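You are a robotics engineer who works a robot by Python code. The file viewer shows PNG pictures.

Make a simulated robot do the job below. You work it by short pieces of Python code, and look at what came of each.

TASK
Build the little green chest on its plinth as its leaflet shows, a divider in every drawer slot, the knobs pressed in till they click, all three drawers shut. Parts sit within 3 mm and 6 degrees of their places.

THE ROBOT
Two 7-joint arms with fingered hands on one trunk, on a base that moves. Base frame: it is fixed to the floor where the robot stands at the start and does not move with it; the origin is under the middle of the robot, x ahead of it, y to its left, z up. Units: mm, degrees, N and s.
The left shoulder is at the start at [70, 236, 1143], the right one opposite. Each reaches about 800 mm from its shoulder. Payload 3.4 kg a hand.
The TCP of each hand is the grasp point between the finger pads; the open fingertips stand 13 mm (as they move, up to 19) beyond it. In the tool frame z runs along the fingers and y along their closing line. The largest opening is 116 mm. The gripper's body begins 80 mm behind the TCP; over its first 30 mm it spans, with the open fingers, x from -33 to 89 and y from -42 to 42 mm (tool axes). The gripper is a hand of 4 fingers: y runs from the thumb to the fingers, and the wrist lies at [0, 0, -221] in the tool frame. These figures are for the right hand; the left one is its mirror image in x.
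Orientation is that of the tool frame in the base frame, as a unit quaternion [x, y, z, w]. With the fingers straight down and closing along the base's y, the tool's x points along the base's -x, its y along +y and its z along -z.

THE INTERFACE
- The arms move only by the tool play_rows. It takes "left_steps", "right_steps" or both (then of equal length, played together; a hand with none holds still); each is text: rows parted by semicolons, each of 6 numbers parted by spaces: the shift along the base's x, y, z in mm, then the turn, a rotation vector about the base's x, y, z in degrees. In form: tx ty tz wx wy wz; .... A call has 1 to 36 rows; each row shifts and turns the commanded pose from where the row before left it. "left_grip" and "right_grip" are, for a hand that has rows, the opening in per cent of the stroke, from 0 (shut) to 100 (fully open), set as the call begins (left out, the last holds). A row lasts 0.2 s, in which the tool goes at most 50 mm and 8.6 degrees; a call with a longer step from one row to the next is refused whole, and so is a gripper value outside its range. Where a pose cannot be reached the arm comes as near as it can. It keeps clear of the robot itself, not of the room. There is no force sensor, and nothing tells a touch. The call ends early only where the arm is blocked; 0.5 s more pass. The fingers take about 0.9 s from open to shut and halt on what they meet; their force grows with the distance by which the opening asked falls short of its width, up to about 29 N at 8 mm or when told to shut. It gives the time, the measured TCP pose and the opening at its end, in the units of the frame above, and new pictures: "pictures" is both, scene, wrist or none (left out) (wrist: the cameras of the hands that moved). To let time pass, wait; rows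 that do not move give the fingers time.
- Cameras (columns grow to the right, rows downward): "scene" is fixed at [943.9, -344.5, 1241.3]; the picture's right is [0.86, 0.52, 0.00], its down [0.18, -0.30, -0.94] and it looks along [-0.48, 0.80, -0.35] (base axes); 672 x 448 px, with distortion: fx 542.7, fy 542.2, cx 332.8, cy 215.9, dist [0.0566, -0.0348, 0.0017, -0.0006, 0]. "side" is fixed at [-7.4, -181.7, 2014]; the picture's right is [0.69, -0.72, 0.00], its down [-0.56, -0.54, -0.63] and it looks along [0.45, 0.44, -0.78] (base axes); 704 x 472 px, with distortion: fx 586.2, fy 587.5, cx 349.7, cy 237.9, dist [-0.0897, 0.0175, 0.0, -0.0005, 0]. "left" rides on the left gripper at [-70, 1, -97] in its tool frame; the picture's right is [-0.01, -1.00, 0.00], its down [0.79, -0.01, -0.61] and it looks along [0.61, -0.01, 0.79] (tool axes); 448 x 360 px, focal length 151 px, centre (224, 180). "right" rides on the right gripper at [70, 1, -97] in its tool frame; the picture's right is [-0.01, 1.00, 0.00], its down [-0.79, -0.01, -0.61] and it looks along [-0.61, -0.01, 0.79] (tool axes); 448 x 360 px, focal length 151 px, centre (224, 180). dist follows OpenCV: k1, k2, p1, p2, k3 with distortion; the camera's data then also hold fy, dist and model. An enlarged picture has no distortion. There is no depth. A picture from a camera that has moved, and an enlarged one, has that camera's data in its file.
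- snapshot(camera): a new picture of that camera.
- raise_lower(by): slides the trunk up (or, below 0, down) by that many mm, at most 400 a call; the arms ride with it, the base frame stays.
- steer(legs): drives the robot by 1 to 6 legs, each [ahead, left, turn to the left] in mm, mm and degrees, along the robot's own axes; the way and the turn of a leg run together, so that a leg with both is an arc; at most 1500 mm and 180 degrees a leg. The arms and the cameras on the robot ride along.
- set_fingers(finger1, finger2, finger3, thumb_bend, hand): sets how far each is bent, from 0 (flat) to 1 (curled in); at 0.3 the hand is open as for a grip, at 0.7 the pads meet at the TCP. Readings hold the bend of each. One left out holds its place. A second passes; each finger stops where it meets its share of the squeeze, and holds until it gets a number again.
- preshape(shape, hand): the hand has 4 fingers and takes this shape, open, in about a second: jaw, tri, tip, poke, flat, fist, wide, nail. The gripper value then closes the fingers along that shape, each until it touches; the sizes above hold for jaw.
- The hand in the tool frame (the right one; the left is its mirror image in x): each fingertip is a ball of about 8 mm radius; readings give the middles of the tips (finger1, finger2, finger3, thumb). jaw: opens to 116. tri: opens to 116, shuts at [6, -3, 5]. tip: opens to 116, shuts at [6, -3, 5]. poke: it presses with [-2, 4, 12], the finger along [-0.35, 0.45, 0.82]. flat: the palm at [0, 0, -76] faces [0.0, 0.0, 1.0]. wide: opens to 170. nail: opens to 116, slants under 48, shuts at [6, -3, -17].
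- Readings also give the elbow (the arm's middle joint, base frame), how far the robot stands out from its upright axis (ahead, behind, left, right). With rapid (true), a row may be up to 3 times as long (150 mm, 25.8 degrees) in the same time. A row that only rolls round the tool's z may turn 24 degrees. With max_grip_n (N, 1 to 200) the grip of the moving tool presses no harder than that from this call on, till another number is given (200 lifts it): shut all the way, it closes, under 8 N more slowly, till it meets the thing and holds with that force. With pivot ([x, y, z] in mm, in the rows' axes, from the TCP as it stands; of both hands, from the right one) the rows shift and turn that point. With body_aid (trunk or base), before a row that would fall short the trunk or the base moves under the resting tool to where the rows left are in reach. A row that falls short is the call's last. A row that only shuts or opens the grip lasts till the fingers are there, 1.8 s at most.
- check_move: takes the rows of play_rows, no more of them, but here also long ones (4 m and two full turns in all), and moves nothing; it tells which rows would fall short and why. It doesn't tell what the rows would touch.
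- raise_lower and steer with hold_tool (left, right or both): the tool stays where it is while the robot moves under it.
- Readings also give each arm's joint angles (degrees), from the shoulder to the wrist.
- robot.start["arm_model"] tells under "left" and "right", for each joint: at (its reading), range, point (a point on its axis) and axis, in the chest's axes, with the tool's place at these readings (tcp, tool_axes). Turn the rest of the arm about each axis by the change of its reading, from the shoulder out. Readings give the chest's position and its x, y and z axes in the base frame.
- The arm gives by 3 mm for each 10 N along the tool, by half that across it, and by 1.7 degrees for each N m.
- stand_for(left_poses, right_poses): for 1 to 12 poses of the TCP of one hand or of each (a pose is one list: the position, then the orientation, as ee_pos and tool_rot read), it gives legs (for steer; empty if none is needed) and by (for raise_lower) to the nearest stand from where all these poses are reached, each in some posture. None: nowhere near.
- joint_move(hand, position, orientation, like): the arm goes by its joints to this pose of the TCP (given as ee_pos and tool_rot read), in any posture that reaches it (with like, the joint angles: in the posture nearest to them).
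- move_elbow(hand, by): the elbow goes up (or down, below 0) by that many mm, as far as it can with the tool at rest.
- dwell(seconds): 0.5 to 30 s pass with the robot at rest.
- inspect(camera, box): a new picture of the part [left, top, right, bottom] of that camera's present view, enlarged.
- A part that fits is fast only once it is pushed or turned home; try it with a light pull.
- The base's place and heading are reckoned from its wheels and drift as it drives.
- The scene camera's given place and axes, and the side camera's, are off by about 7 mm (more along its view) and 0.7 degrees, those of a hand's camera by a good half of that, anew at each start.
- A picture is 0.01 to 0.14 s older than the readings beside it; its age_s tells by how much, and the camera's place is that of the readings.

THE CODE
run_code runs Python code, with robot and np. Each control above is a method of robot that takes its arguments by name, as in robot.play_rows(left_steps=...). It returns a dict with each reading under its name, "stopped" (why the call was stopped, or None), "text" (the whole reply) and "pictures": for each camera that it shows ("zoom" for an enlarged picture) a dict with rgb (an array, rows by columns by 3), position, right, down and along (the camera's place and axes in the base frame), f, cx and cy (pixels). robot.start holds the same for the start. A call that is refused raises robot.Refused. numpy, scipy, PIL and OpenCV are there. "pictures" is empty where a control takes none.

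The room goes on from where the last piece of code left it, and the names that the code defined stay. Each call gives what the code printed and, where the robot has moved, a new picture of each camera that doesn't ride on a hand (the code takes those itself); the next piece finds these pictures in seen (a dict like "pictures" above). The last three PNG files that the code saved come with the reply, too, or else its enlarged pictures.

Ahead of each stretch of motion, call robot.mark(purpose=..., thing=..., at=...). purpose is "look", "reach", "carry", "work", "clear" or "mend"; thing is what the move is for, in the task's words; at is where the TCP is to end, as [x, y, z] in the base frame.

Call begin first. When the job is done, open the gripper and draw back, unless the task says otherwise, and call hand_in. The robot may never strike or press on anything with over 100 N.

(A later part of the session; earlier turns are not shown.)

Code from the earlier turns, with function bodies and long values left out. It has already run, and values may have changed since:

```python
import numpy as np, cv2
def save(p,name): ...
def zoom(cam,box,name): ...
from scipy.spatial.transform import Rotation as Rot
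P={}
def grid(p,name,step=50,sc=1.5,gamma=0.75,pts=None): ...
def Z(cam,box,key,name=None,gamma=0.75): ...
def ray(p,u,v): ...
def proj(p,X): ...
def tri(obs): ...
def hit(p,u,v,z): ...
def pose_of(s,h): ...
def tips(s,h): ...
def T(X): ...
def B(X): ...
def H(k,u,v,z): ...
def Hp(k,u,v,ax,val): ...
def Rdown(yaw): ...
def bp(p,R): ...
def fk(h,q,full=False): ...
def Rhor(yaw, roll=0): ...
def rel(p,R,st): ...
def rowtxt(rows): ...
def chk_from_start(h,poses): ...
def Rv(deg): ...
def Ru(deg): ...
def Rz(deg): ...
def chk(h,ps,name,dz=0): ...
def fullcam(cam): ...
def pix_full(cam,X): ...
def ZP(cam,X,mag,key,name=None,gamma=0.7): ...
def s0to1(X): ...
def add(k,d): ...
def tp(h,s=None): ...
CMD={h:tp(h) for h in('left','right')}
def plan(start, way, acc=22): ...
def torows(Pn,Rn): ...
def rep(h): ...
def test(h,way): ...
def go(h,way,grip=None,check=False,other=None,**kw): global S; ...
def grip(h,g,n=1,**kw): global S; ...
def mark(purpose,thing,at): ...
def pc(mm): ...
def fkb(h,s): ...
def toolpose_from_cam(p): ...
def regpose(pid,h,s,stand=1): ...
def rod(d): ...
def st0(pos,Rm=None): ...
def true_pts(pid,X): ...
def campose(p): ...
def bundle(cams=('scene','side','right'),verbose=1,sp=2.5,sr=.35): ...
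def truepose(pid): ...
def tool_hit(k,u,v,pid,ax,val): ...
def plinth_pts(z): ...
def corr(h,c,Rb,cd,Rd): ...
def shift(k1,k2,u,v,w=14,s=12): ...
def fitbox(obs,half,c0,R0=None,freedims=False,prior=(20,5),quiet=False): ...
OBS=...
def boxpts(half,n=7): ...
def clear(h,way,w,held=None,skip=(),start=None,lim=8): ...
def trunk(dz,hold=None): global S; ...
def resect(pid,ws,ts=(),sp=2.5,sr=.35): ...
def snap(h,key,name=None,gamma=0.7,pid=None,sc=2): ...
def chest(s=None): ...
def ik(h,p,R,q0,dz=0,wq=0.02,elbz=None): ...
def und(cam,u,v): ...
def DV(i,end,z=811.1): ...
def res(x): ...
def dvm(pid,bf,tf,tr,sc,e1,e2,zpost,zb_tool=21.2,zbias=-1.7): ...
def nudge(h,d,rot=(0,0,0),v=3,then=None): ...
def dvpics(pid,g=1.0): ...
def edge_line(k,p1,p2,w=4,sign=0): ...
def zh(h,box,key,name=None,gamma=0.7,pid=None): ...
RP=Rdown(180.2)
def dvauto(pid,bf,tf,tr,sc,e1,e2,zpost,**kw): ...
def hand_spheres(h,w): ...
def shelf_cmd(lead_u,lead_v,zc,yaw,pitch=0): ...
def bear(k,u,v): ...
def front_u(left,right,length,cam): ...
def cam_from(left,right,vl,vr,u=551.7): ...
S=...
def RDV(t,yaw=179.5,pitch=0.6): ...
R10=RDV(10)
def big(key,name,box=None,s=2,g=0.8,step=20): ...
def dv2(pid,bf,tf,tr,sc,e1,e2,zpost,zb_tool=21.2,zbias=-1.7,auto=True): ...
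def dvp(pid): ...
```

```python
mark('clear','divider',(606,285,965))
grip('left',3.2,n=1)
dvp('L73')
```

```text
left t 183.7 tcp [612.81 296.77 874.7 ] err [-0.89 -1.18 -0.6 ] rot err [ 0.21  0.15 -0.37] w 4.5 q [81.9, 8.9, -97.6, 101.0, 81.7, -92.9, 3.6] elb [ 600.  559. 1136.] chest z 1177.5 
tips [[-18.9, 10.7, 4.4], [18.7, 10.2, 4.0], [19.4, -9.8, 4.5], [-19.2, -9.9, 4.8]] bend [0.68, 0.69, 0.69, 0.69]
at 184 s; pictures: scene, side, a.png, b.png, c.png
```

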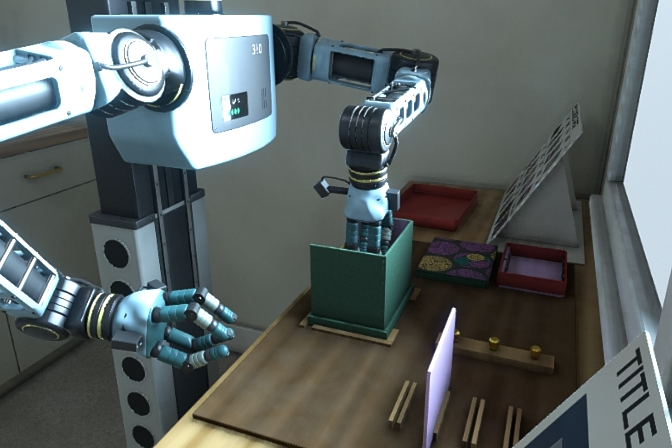

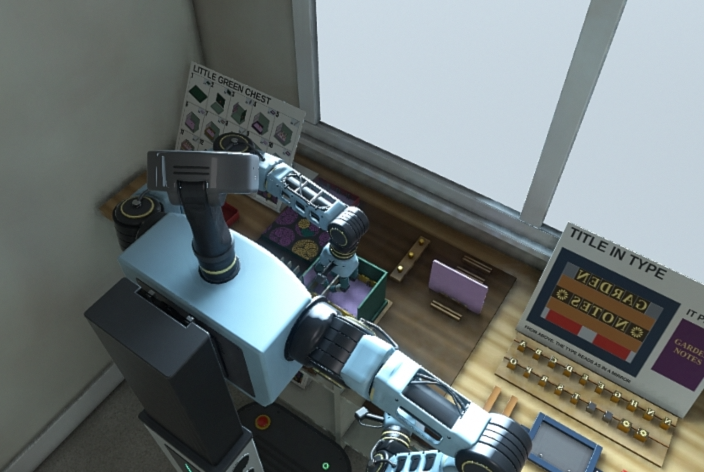

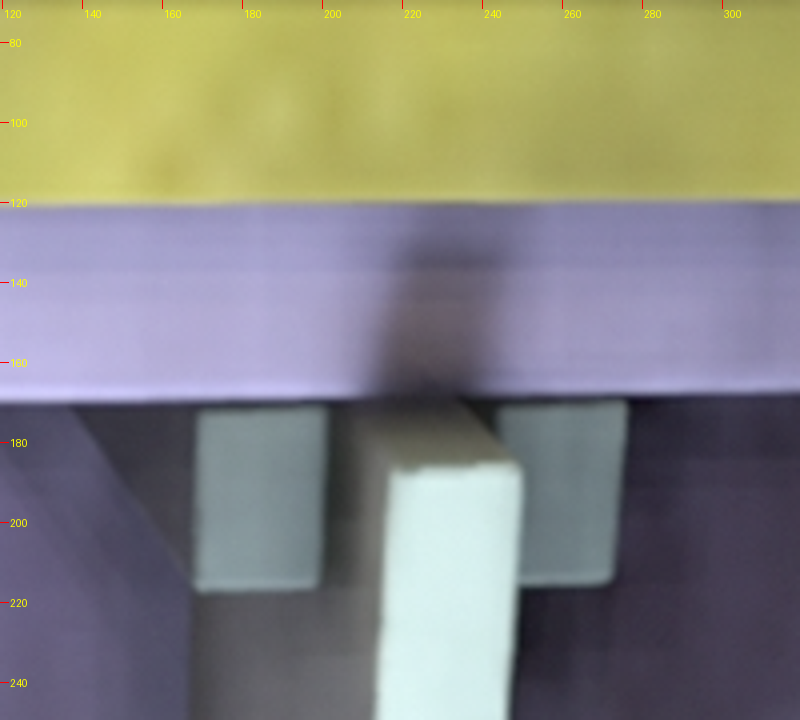

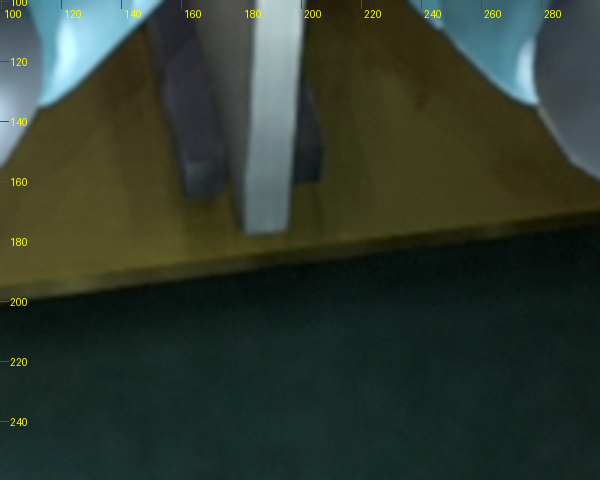

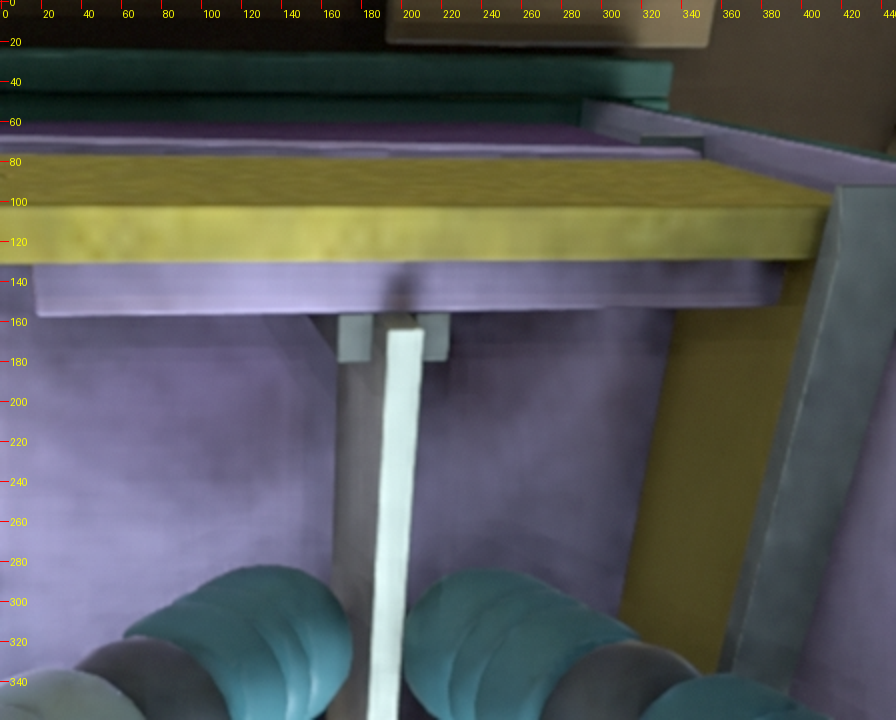

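```python
p,R=CMD['left']
mark('reach','divider',(584,475.6,810))
way=[(p+[0,-0.7,9],R,10,4),((608,286,925),R10,35,15),((605,290,958),RDV(8),48,25),((594,420,955),RDV(2),48,45),((584.5,474,885),RP,45,25),((584.5,475.9,827),RP,25)]
clear('left',way,5.4,skip=('mat','yellowIn'))
go('left',way,check=True)
regpose('L74','left',S); zh('left',[150,80,310,230],'l74_a',None,pid='L74'); big('l74_a','a.png',None,2)
ZP('side',B(np.array([620,270,870.])),6,'sd','b.png',0.7)
```

```text
11 rows; close: ['hand-sideL -2.0 @0%', 'hand-dv3 5.1 @100%']
left t 186.4 tcp [583.46 475.16 827.  ] err [-1.04 -0.74  0.  ] rot err [-0.12 -0.11 -0.32] w 4.9 q [72.9, 56.5, -100.1, 131.2, 66.4, -78.3, -12.5] elb [ 495.  760. 1122.] chest z 1177.9
at 186 s; pictures: scene, side, a.png, b.png
```

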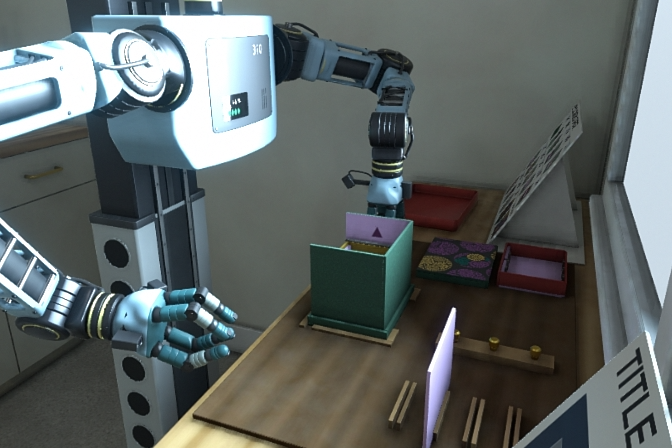

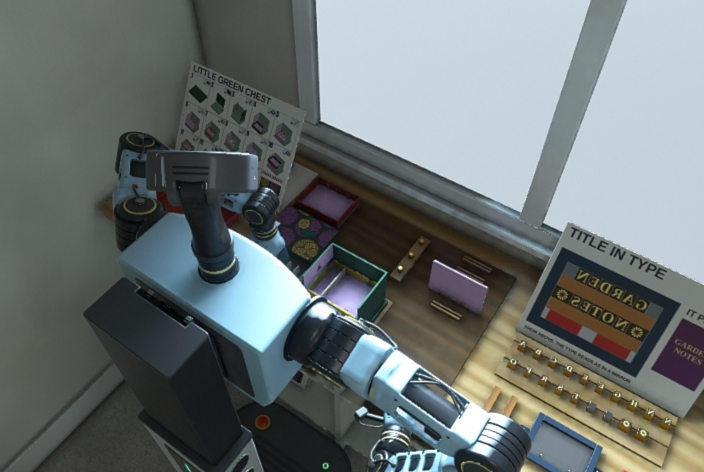

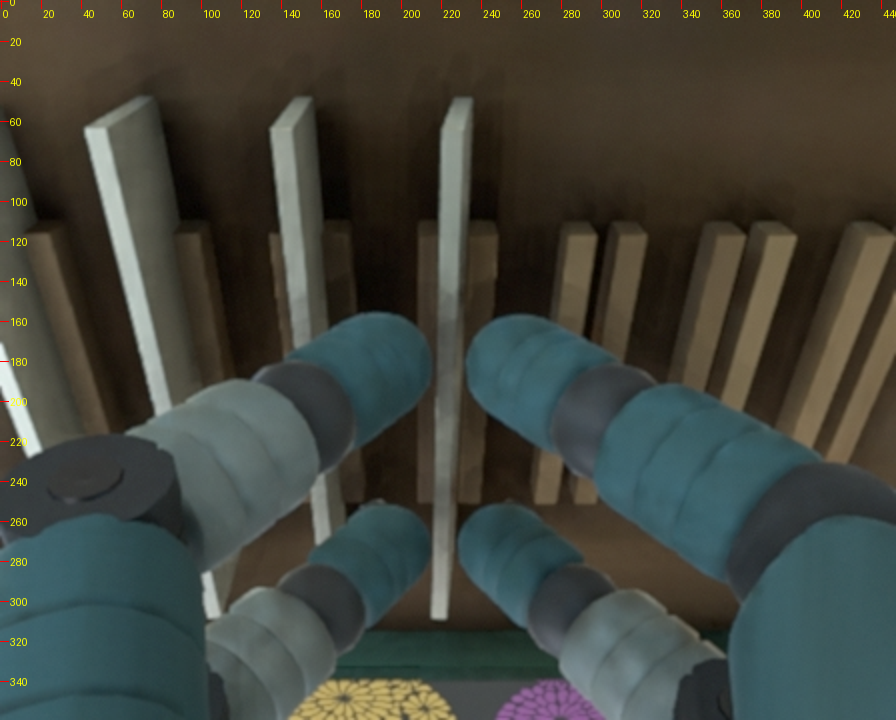

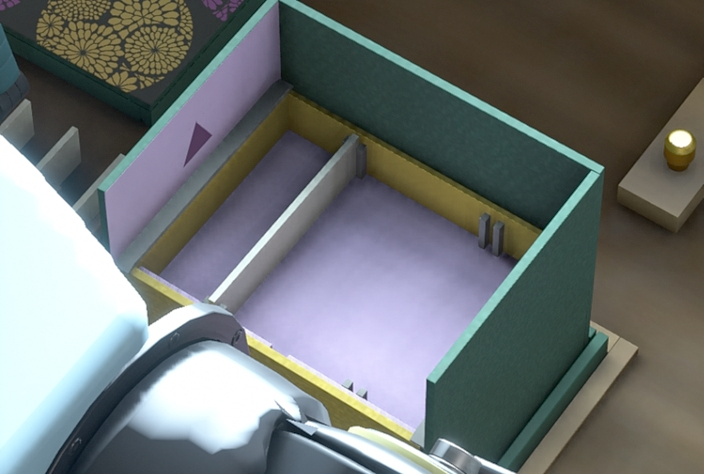

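```python
go('left',[((584.5,475.9,810),RP,10)])
grip('left',0,n=2,max_grip_n=5)
OBS.pop('dv3',None)
p0=CMD['left'][0]; heldD=(np.array([583.5,476.4,799.1]),Rot.identity(),(50,1.5,12))
RM8=RDV(-8,180.3)
way=[(p0+[0,0,16],RP,14,5),(p0+[0,-3,72],RP,40,30),((596,410,962),RDV(0),48,45),((606,250,965),RM8,48,30),((608,238,925),RM8,30,10),((612.5,232.8,898.5),RM8,14)]
clear('left',way,1,held=heldD,skip=('mat',))
print(S['left_width'])
if test('left',way) and S['left_width']<2:
    mark('carry','divider',(613,230.5,876))
    go('left',way)
    dvp('L75')
```

```text
left t 187.2 tcp [585.04 474.29 811.3 ] err [ 0.54 -1.61  1.3 ] rot err [-0.12 -0.11 -0.32] w 4.9 q [71.0, 55.6, -101.2, 129.4, 64.0, -76.6, -12.6] elb [ 493.  757. 1115.] chest z 1177.9 
left t 188.9 tcp [585.05 474.39 810.9 ] err [ 0.55 -1.51  0.9 ] rot err [-0.12 -0.11 -0.32] w 0.0 q [71.0, 55.6, -101.2, 129.3, 63.9, -76.6, -12.5] elb [ 494.  756. 1113.] chest z 1177.9 
tips [[-19.0, 6.5, 5.1], [19.3, 6.9, 3.8], [18.9, -8.0, 4.0], [-18.9, -6.7, 4.0]] bend [0.7, 0.7, 0.7, 0.7]
12 rows; close: ['hand-dv2 0.8 @0%', 'hand-sideR 7.8 @100%', 'held-table 7.1 @0%', 'held-back 5.3 @100%', 'held-yellowIn 3.3 @100%']
0.0
12 rows
every row is in reach
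left t 192.6 tcp [611.93 231.96 896.5 ] err [-0.57 -0.84 -2.  ] rot err [ 0.    0.14 -0.14] w 0.0 q [79.1, 10.6, -91.6, 103.2, 79.1, -80.8, 2.6] elb [ 598.  572. 1128.] chest z 1181.9
at 193 s; pictures: scene, side, a.png, b.png, c.png
```

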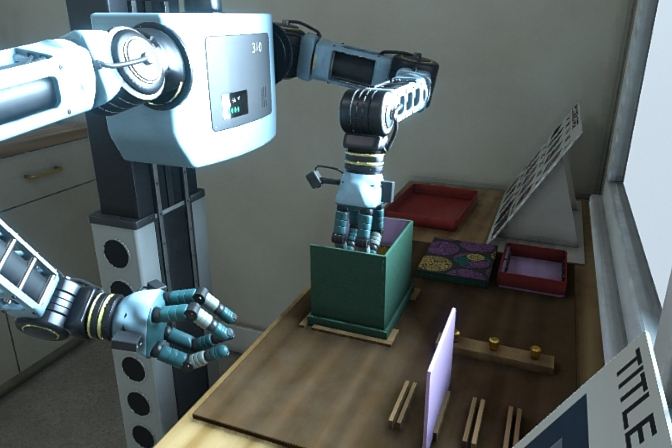

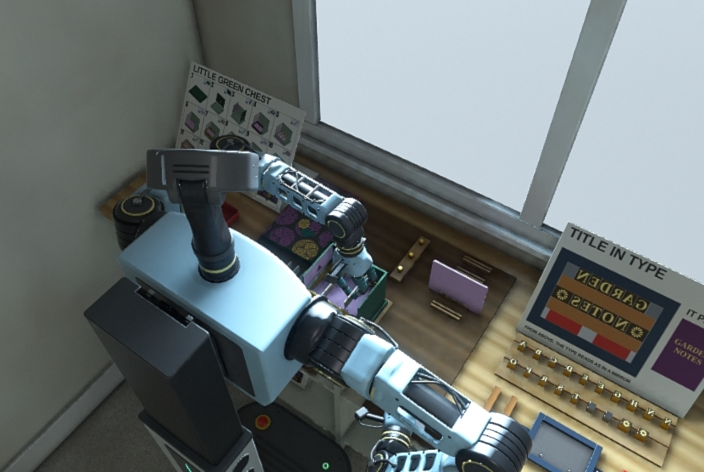

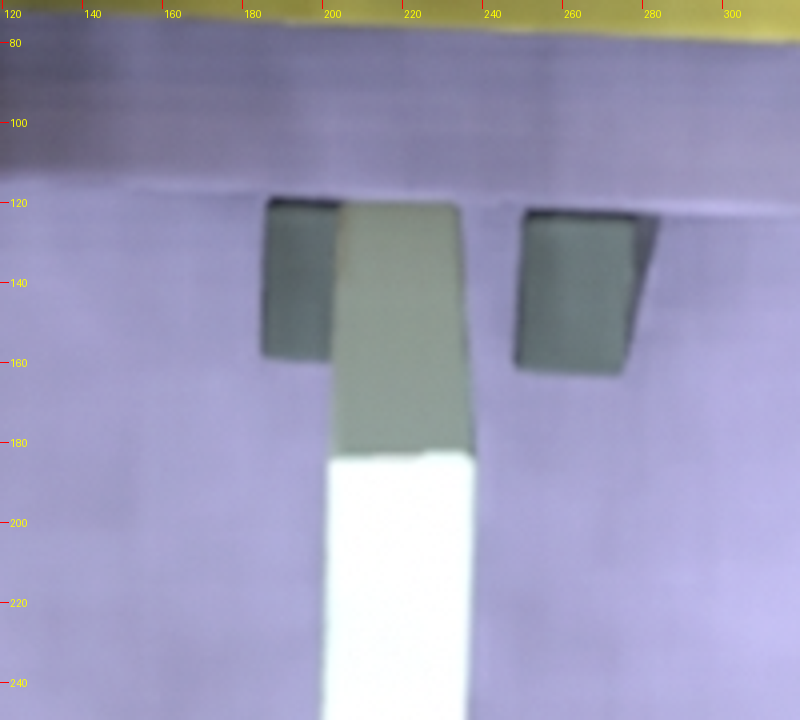

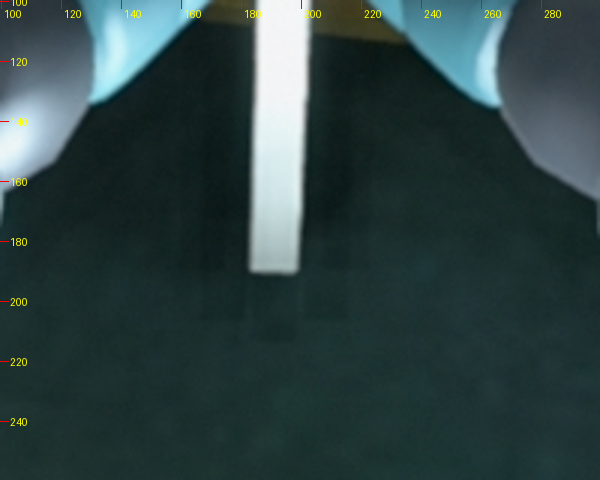

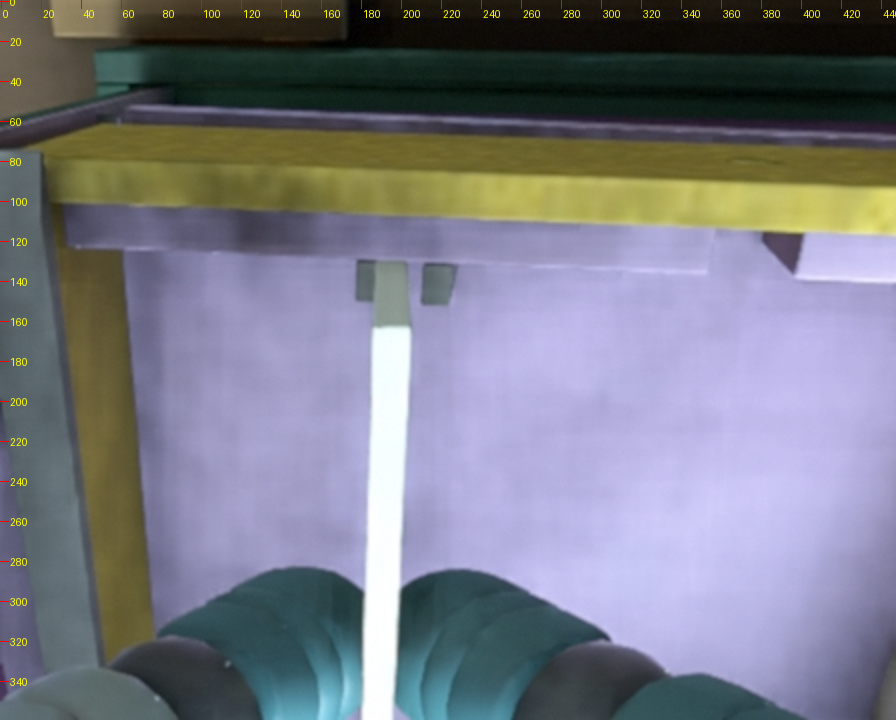

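```python
BF,BR,SC=dv2('L75',(219,119.8),(219.5,183),(190.5,189.7),(231.5,120.5),(40,101),(440,116.5),864.9)
```

```text
BF [560.9 230.9 874.2] BR [660.6 231.  872.9] SC [562.5 231.5 864.9] len 99.7 tilt -5.6 drawer yaw -0.45 edge u 557.1
over posts 9.3/8.0 gap u -1.60 lat front -0.51 rear 0.32 yaw 0.48 (with yaw .25: -0.23)
at 193 s; pictures: none, as the robot has not moved
```

```python
nudge('left',np.array([2.1,0.2,-1.0]),(0,0,-0.35),3,then=(0,0,-4))
dvp('L76')
```

```text
left t 193.6 tcp [616.31 230.84 893.9 ] err [ 1.71 -2.16  0.4 ] rot err [0.01 0.24 0.09] w 0.0 q [78.7, 10.4, -92.0, 102.6, 78.7, -80.5, 2.2] elb [ 599.  567. 1126.] chest z 1181.9
at 194 s; pictures: scene, side, a.png, b.png, c.png
```

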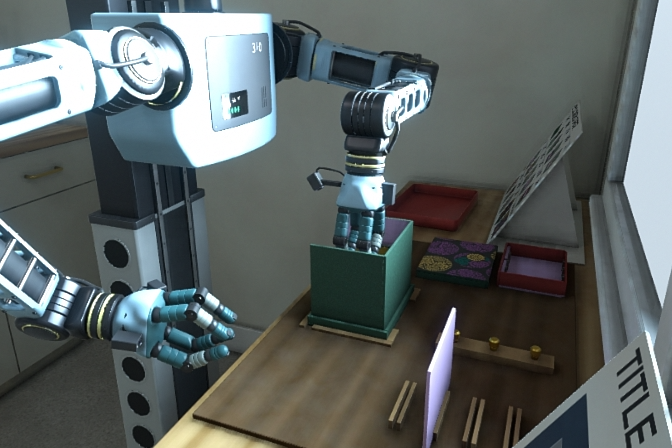

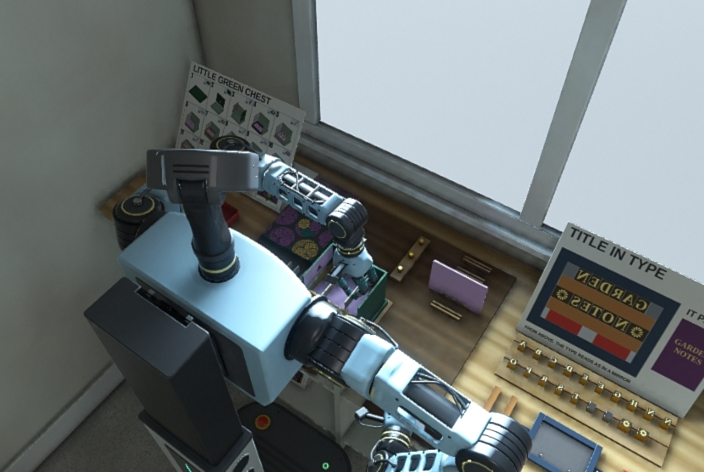

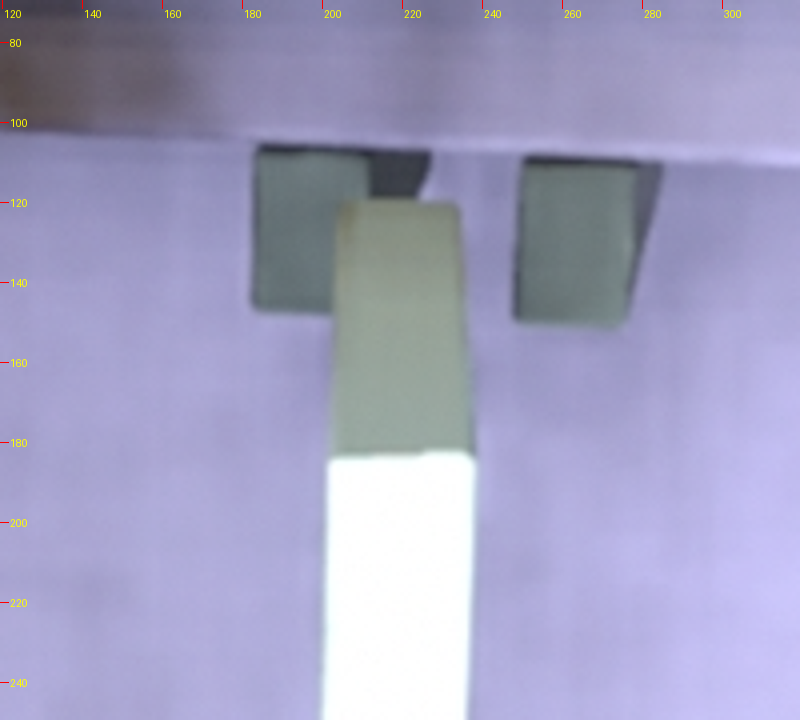

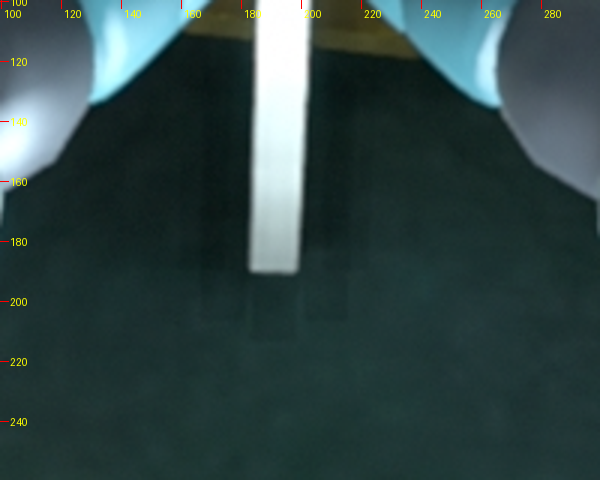

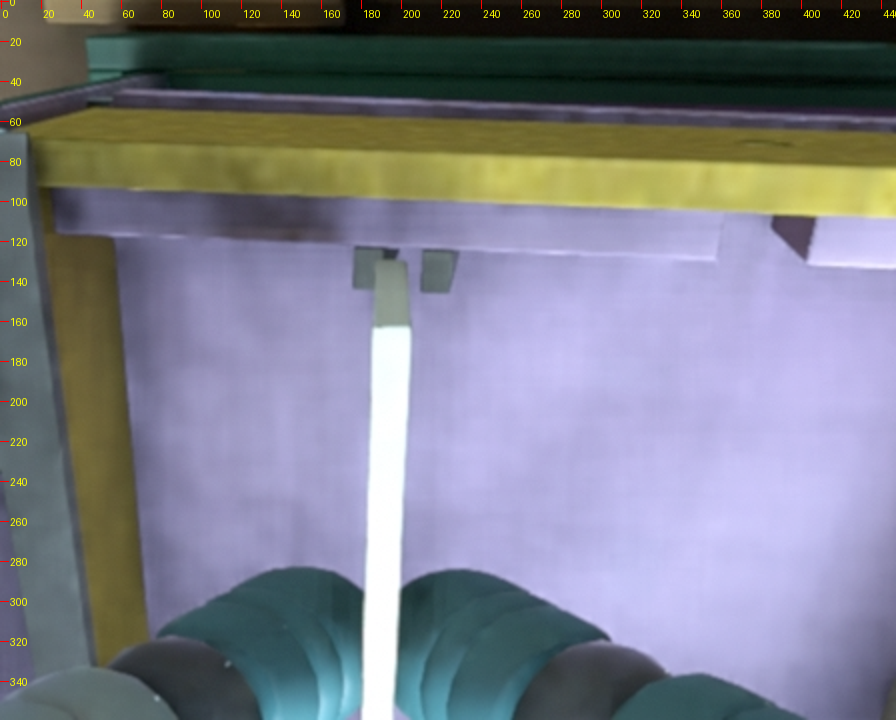

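```python
BF,BR,SC=dv2('L76',(219,119.8),(219.5,183),(190.5,189.7),(230.5,107.5),(40,92.5),(440,107),864.9)
# true height from the posts' pitch in the picture
for k,xs in(('l70_b',(157.5,251)),('l71_b',(172.5,271.5)),('l72_b',(169,276)),('l75_b',(186,278.5)),('l76_b',(183.5,278.3))):
    y={'l70_b':123,'l71_b':149,'l72_b':165,'l75_b':121,'l76_b':108}[k]
    print(k,np.linalg.norm(H(k,xs[0],y,864.9)-H(k,xs[1],y,864.9)))
```

```text
BF [565.2 229.9 871.7] BR [664.9 229.8 870.2] SC [565.1 230.5 864.9] len 99.7 tilt -5.6 drawer yaw -0.52 edge u 559.8
over posts 6.8/5.3 gap u 0.05 lat front -0.55 rear 0.20 yaw 0.43 (with yaw .25: -0.35)
l70_b 9.960450701598992
l71_b 10.074489713289573
l72_b 10.134772901775158
l75_b 9.83383152401302
l76_b 9.820951933017009
at 194 s; pictures: none, as the robot has not moved
```

```python
nudge('left',np.array([0.4,0.15,-2.0]),(0,0,-0.35),3,then=(0,0,-7.5))
dvp('L77')
```

```text
left t 194.8 tcp [614.9  232.18 883.2 ] err [-0.1  -0.97 -0.8 ] rot err [ 0.12  0.09 -0.01] w 0.0 q [77.8, 10.3, -92.8, 101.8, 77.8, -79.6, 1.2] elb [ 596.  571. 1121.] chest z 1181.9
at 195 s; pictures: scene, side, a.png, b.png, c.png
```

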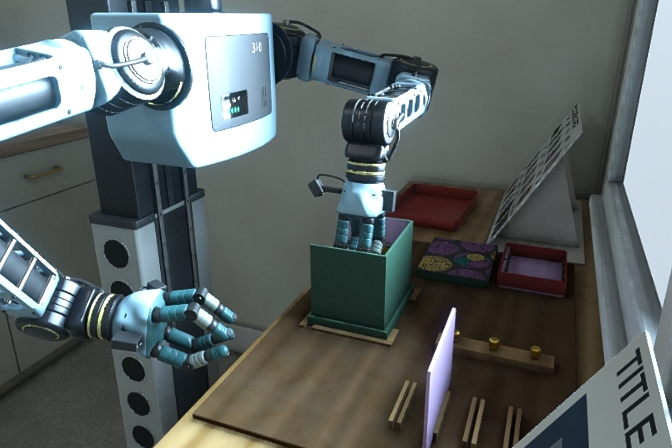

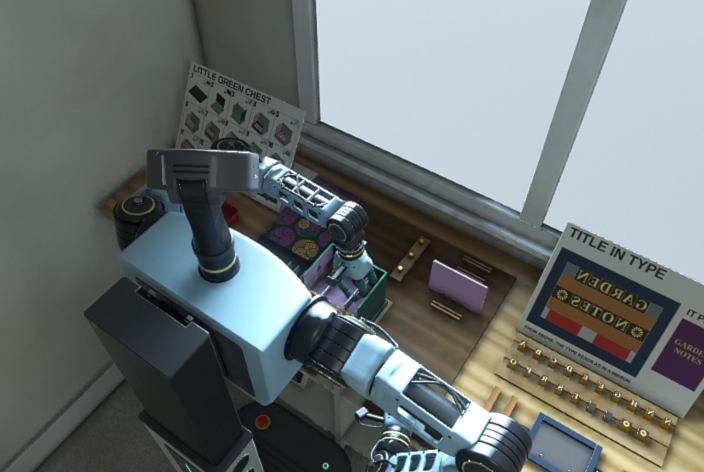

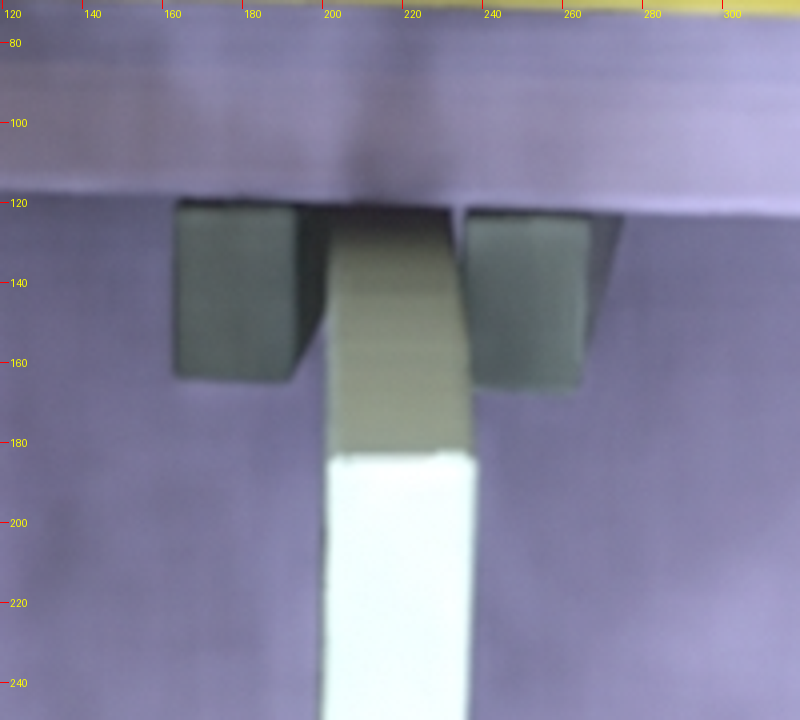

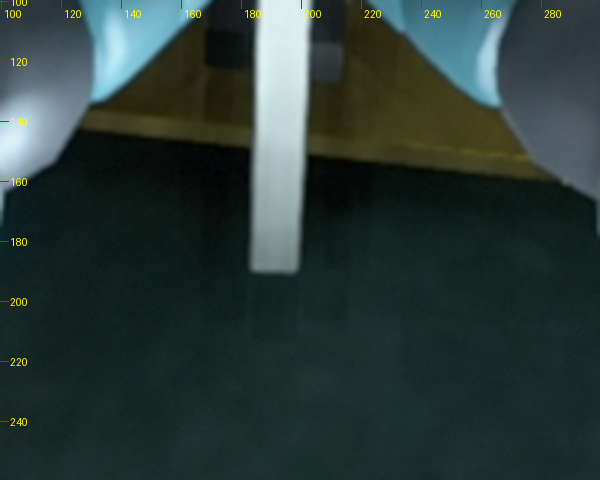

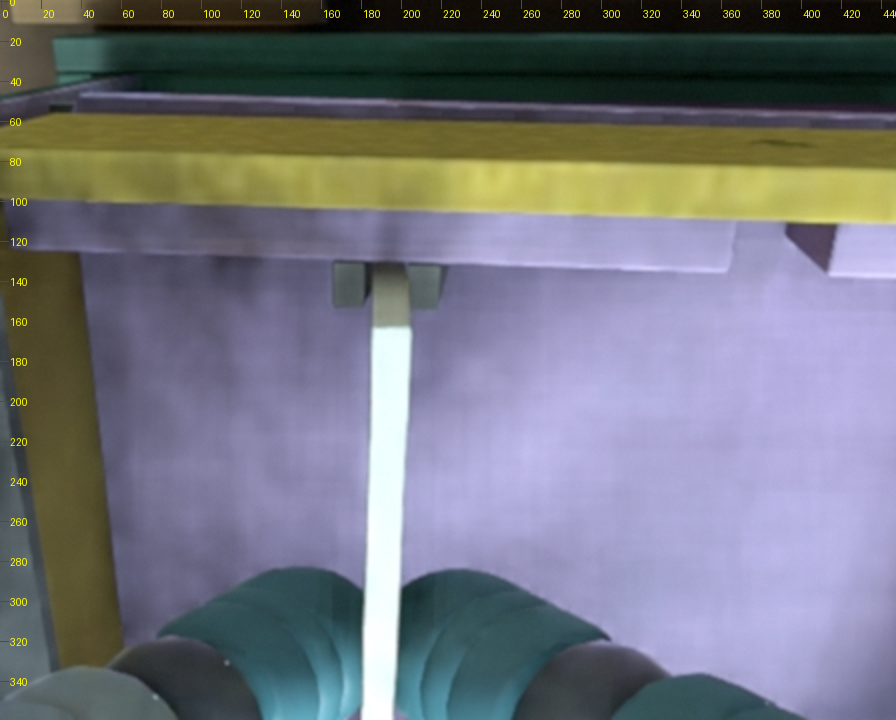

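```python
nudge('left',np.array([0,-1.0,-9.0]),(0,0,0),4)
regpose('L78','left',S); zh('left',[190,190,280,250],'l78_c',None,pid='L78'); 
print('rear shift',shift('l77_c','l78_c',190,187))
mark('clear','divider',(606,240,965))
grip('left',3.2,n=1)
dvp('L79')
```

```text
left t 195.9 tcp [613.58 230.27 874.  ] err [-1.42 -1.88 -1.  ] rot err [0.12 0.09 0.1 ] w 0.0 q [78.9, 10.0, -94.5, 101.5, 78.4, -77.9, 1.5] elb [ 598.  566. 1121.] chest z 1176.7 
rear shift (array([-1.89,  3.87]), np.float32(0.8312354))
left t 196.7 tcp [615.25 231.21 874.8 ] err [ 0.25 -0.94 -0.2 ] rot err [ 0.12  0.09 -0.01] w 4.2 q [78.8, 10.0, -94.6, 101.4, 78.4, -77.9, 1.4] elb [ 598.  566. 1121.] chest z 1176.8 
tips [[-18.8, 9.7, 5.1], [19.3, 10.1, 4.5], [18.9, -10.1, 3.6], [-18.4, -10.0, 5.2]] bend [0.69, 0.69, 0.69, 0.68]
at 197 s; pictures: scene, side, a.png, b.png, c.png
```

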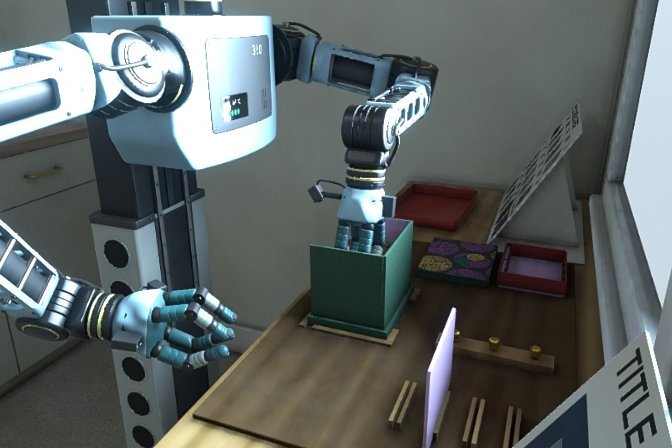

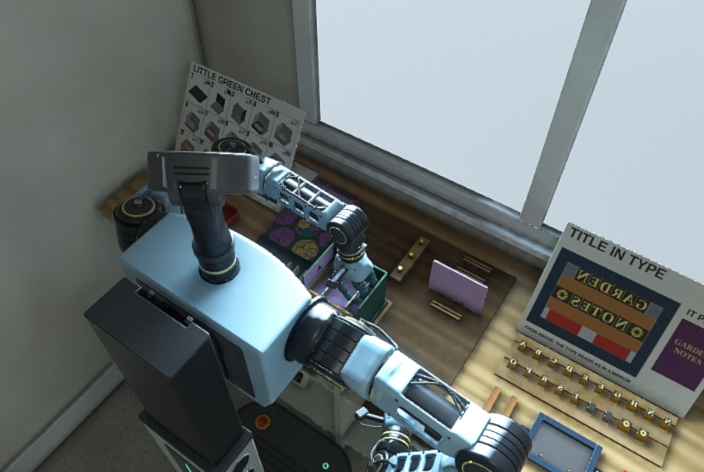

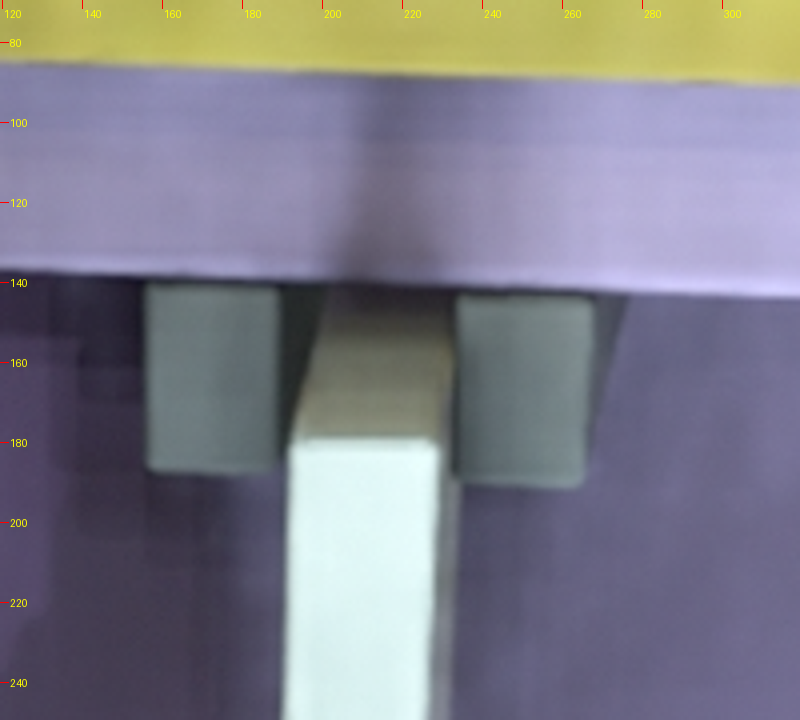

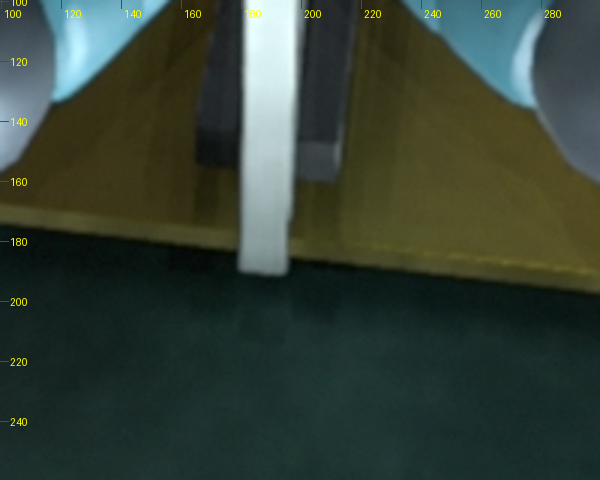

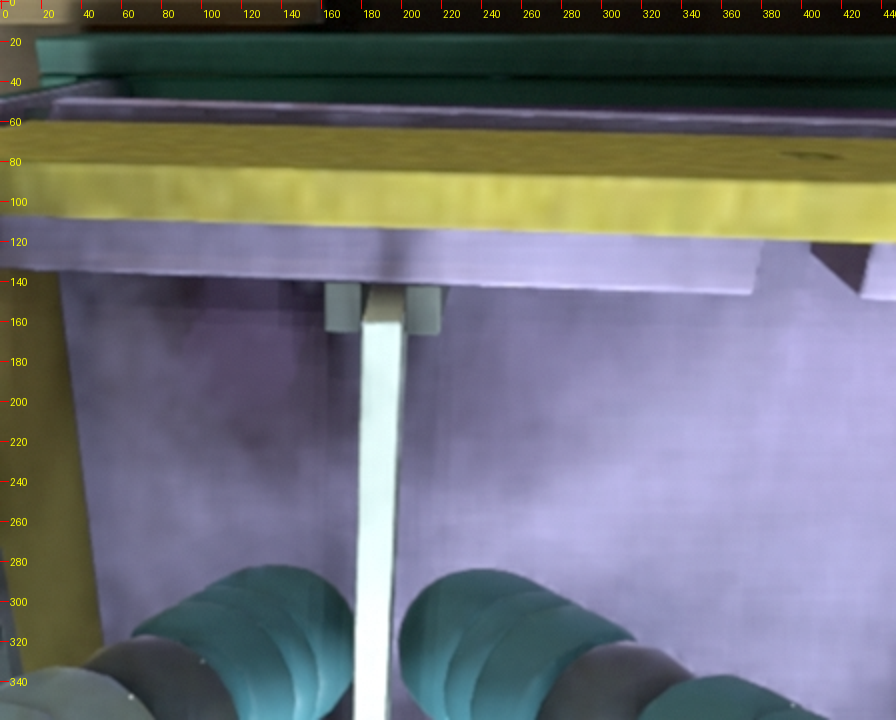

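```python
grip('left',5.2,n=1)
dvp('L80')
```

```text
left t 197.3 tcp [615.35 231.2  874.9 ] err [ 0.35 -0.95 -0.1 ] rot err [ 0.12  0.09 -0.01] w 7.7 q [78.8, 10.0, -94.6, 101.4, 78.4, -77.9, 1.4] elb [ 598.  566. 1121.] chest z 1176.8 
tips [[-18.6, 12.1, 4.6], [18.8, 11.1, 4.1], [18.8, -11.4, 4.2], [-18.8, -12.2, 5.2]] bend [0.67, 0.68, 0.68, 0.67]
at 197 s; pictures: scene, side, a.png, b.png, c.png
```

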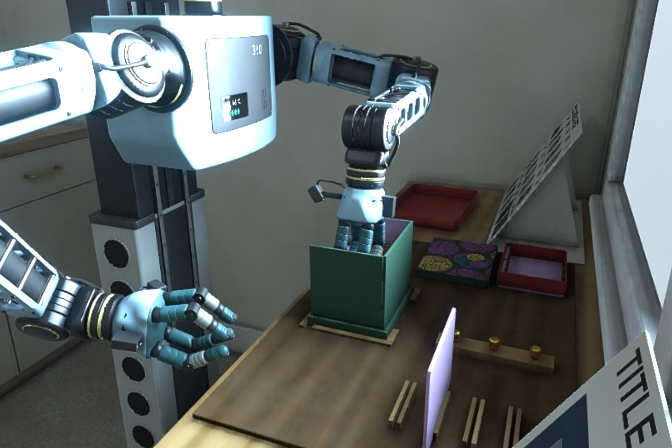

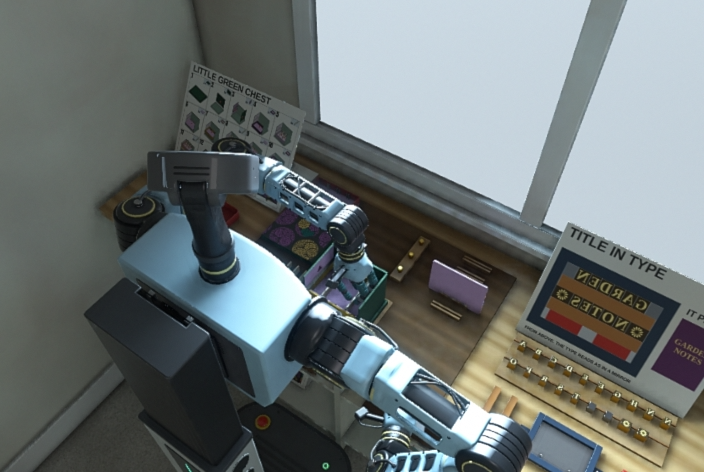

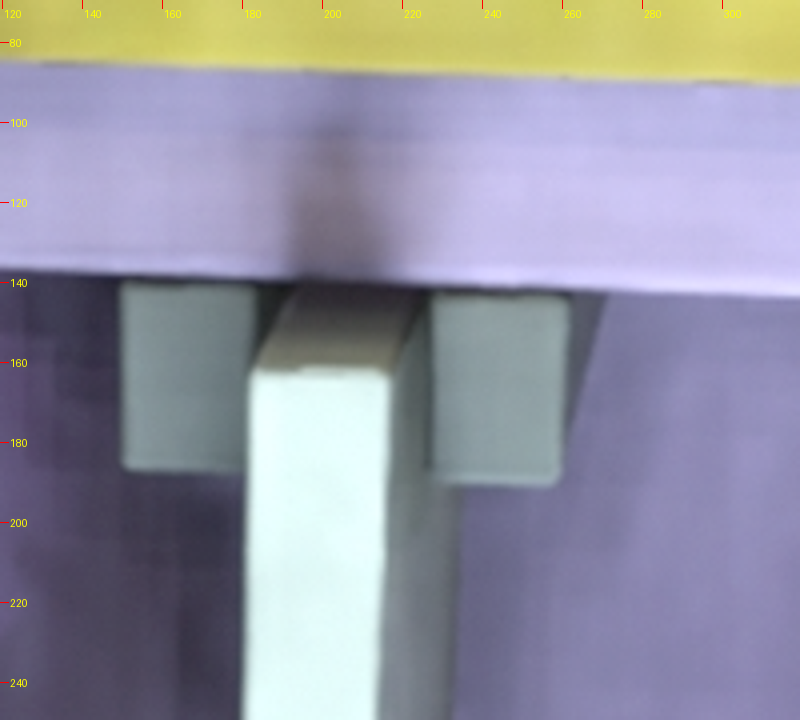

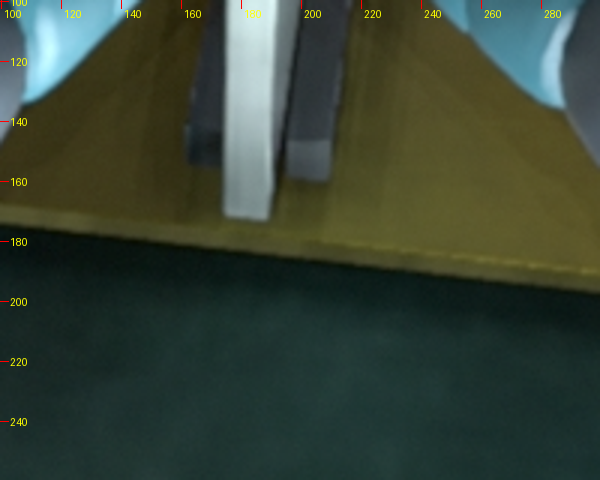

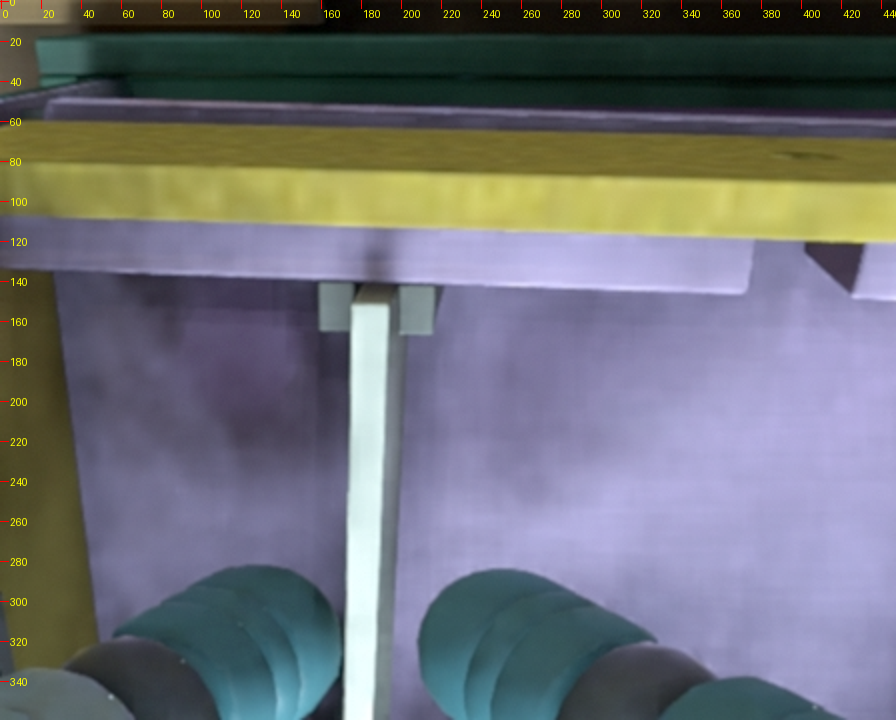

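```python
ZP('scene',B(np.array([612,215,900.])),6,'sc80',None); big('sc80','a.png',None,2,0.7,50)
for X in ([551.7,186,924.5],[667.2,186,924.5],[671.4,186,924.5],[551.7,180.5,924.5],[667.2,180.5,924.5],[551.7,186,860]): print(X,proj('sc80',B(np.array(X))).round(0))
zh('left',[0,20,224,200],'l80_w',None,pid='L80'); big('l80_w','b.png',None,2,0.7,40)
print(list(P.keys())[-60:])
```

```text
[551.7, 186, 924.5] [ 72. 143.]
[667.2, 186, 924.5] [510. 213.]
[671.4, 186, 924.5] [527. 216.]
[551.7, 180.5, 924.5] [ 63. 152.]
[667.2, 180.5, 924.5] [503. 222.]
[551.7, 186, 860] [ 77. 372.]
['r58_d', 's58_b', 'r59_c', 'r59_d', 's59_b', 'l60_a', 's60_a', 'l61_a', 's62_a', 'd62_a', 'l62_a', 'l62_b', 's62_b', 's63_a', 'l63_b', 's64_a', 's65_a', 'l65_b', 'l66_b', 'l67_a', 'd67_a', 'l68_a', 'l69_w', 'l69_a', 'l69_b', 'l69_c', 'l70_b', 'l70_c', 'l70_a', 'sd', 'l71_b', 'l71_c', 'l71_a', 'l72_b', 'l72_c', 'l72_a', 'l72_w', 'sc', 'l73_b', 'l73_c', 'l73_a', 'l74_a', 'l75_b', 'l75_c', 'l75_a', 'l76_b', 'l76_c', 'l76_a', 'l77_b', 'l77_c', 'l77_a', 'l78_c', 'l79_b', 'l79_c', 'l79_a', 'l80_b', 'l80_c', 'l80_a', 'sc80', 'l80_w']
at 197 s; pictures: a.png, b.png
```

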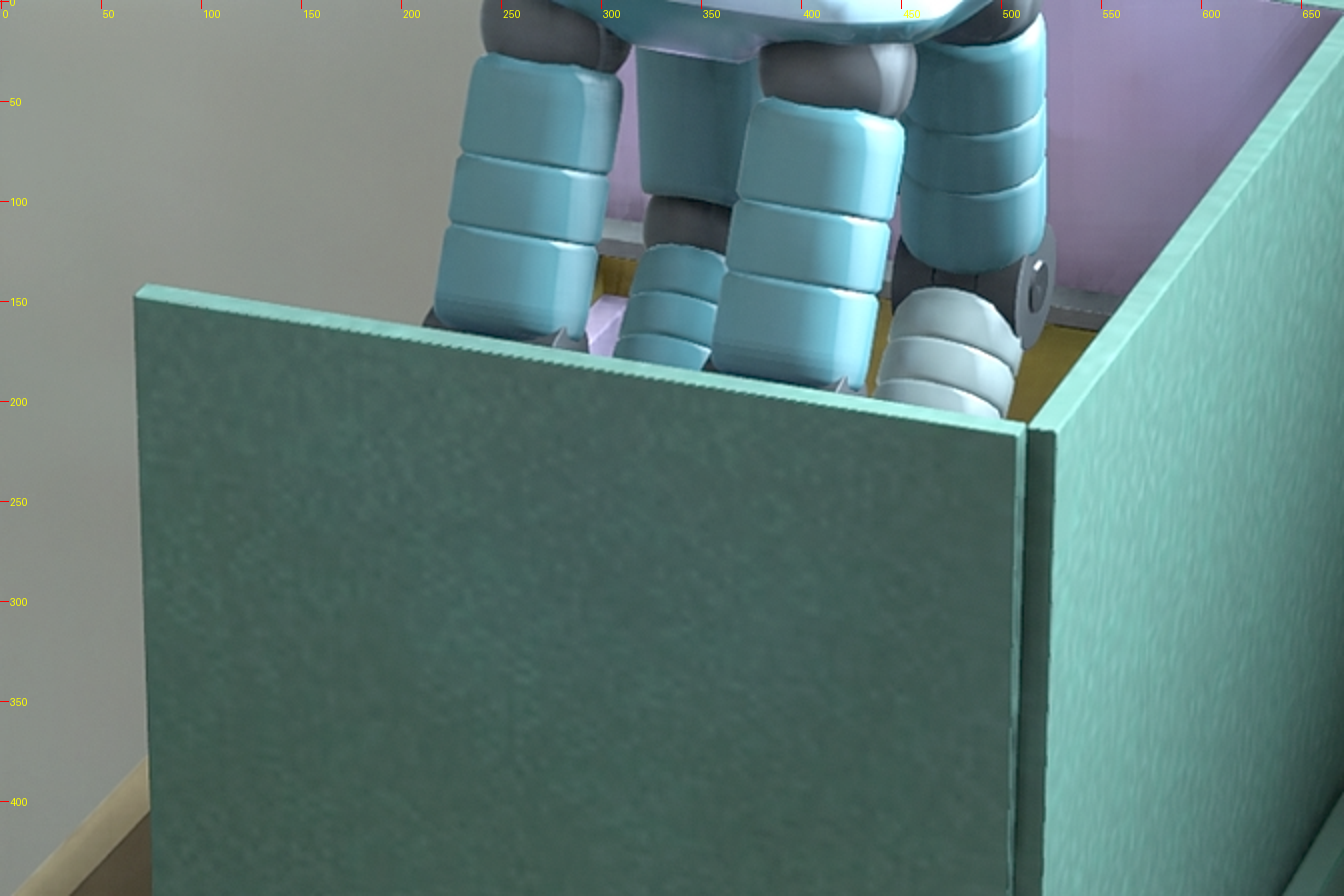

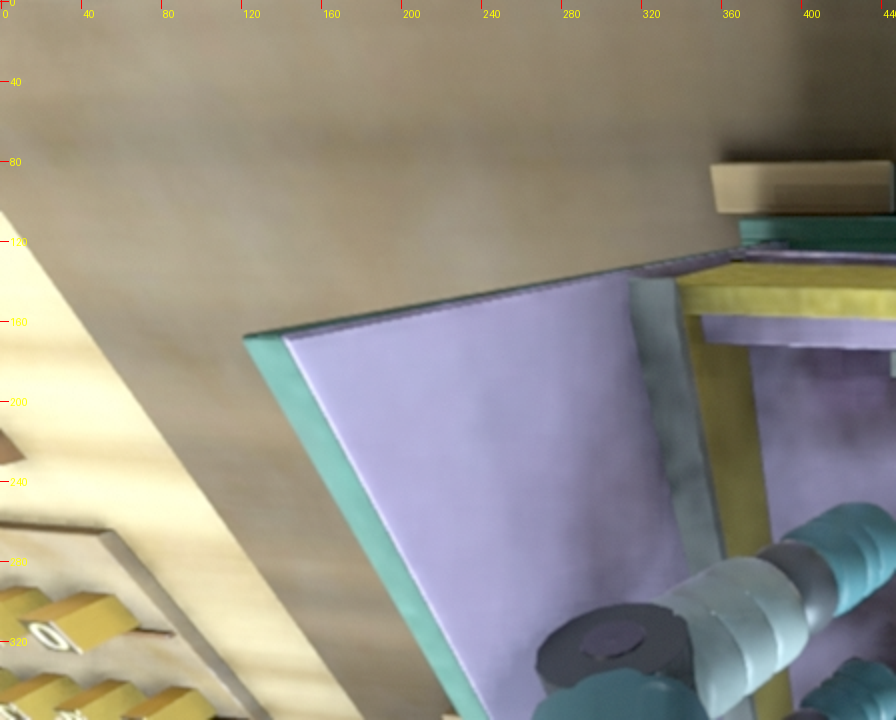

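```python
big('sc','a.png',(300,340,460,448),6,0.7,20)
big('sc80','b.png',(440,150,600,260),6,0.7,20)
print(proj('sc',B(np.array([671.4,186,924.5]))),proj('sc',B(np.array([667.2,190,924.5]))))
```

```text
[400.75 409.82] [389.   400.76]
at 197 s; pictures: a.png, b.png
```

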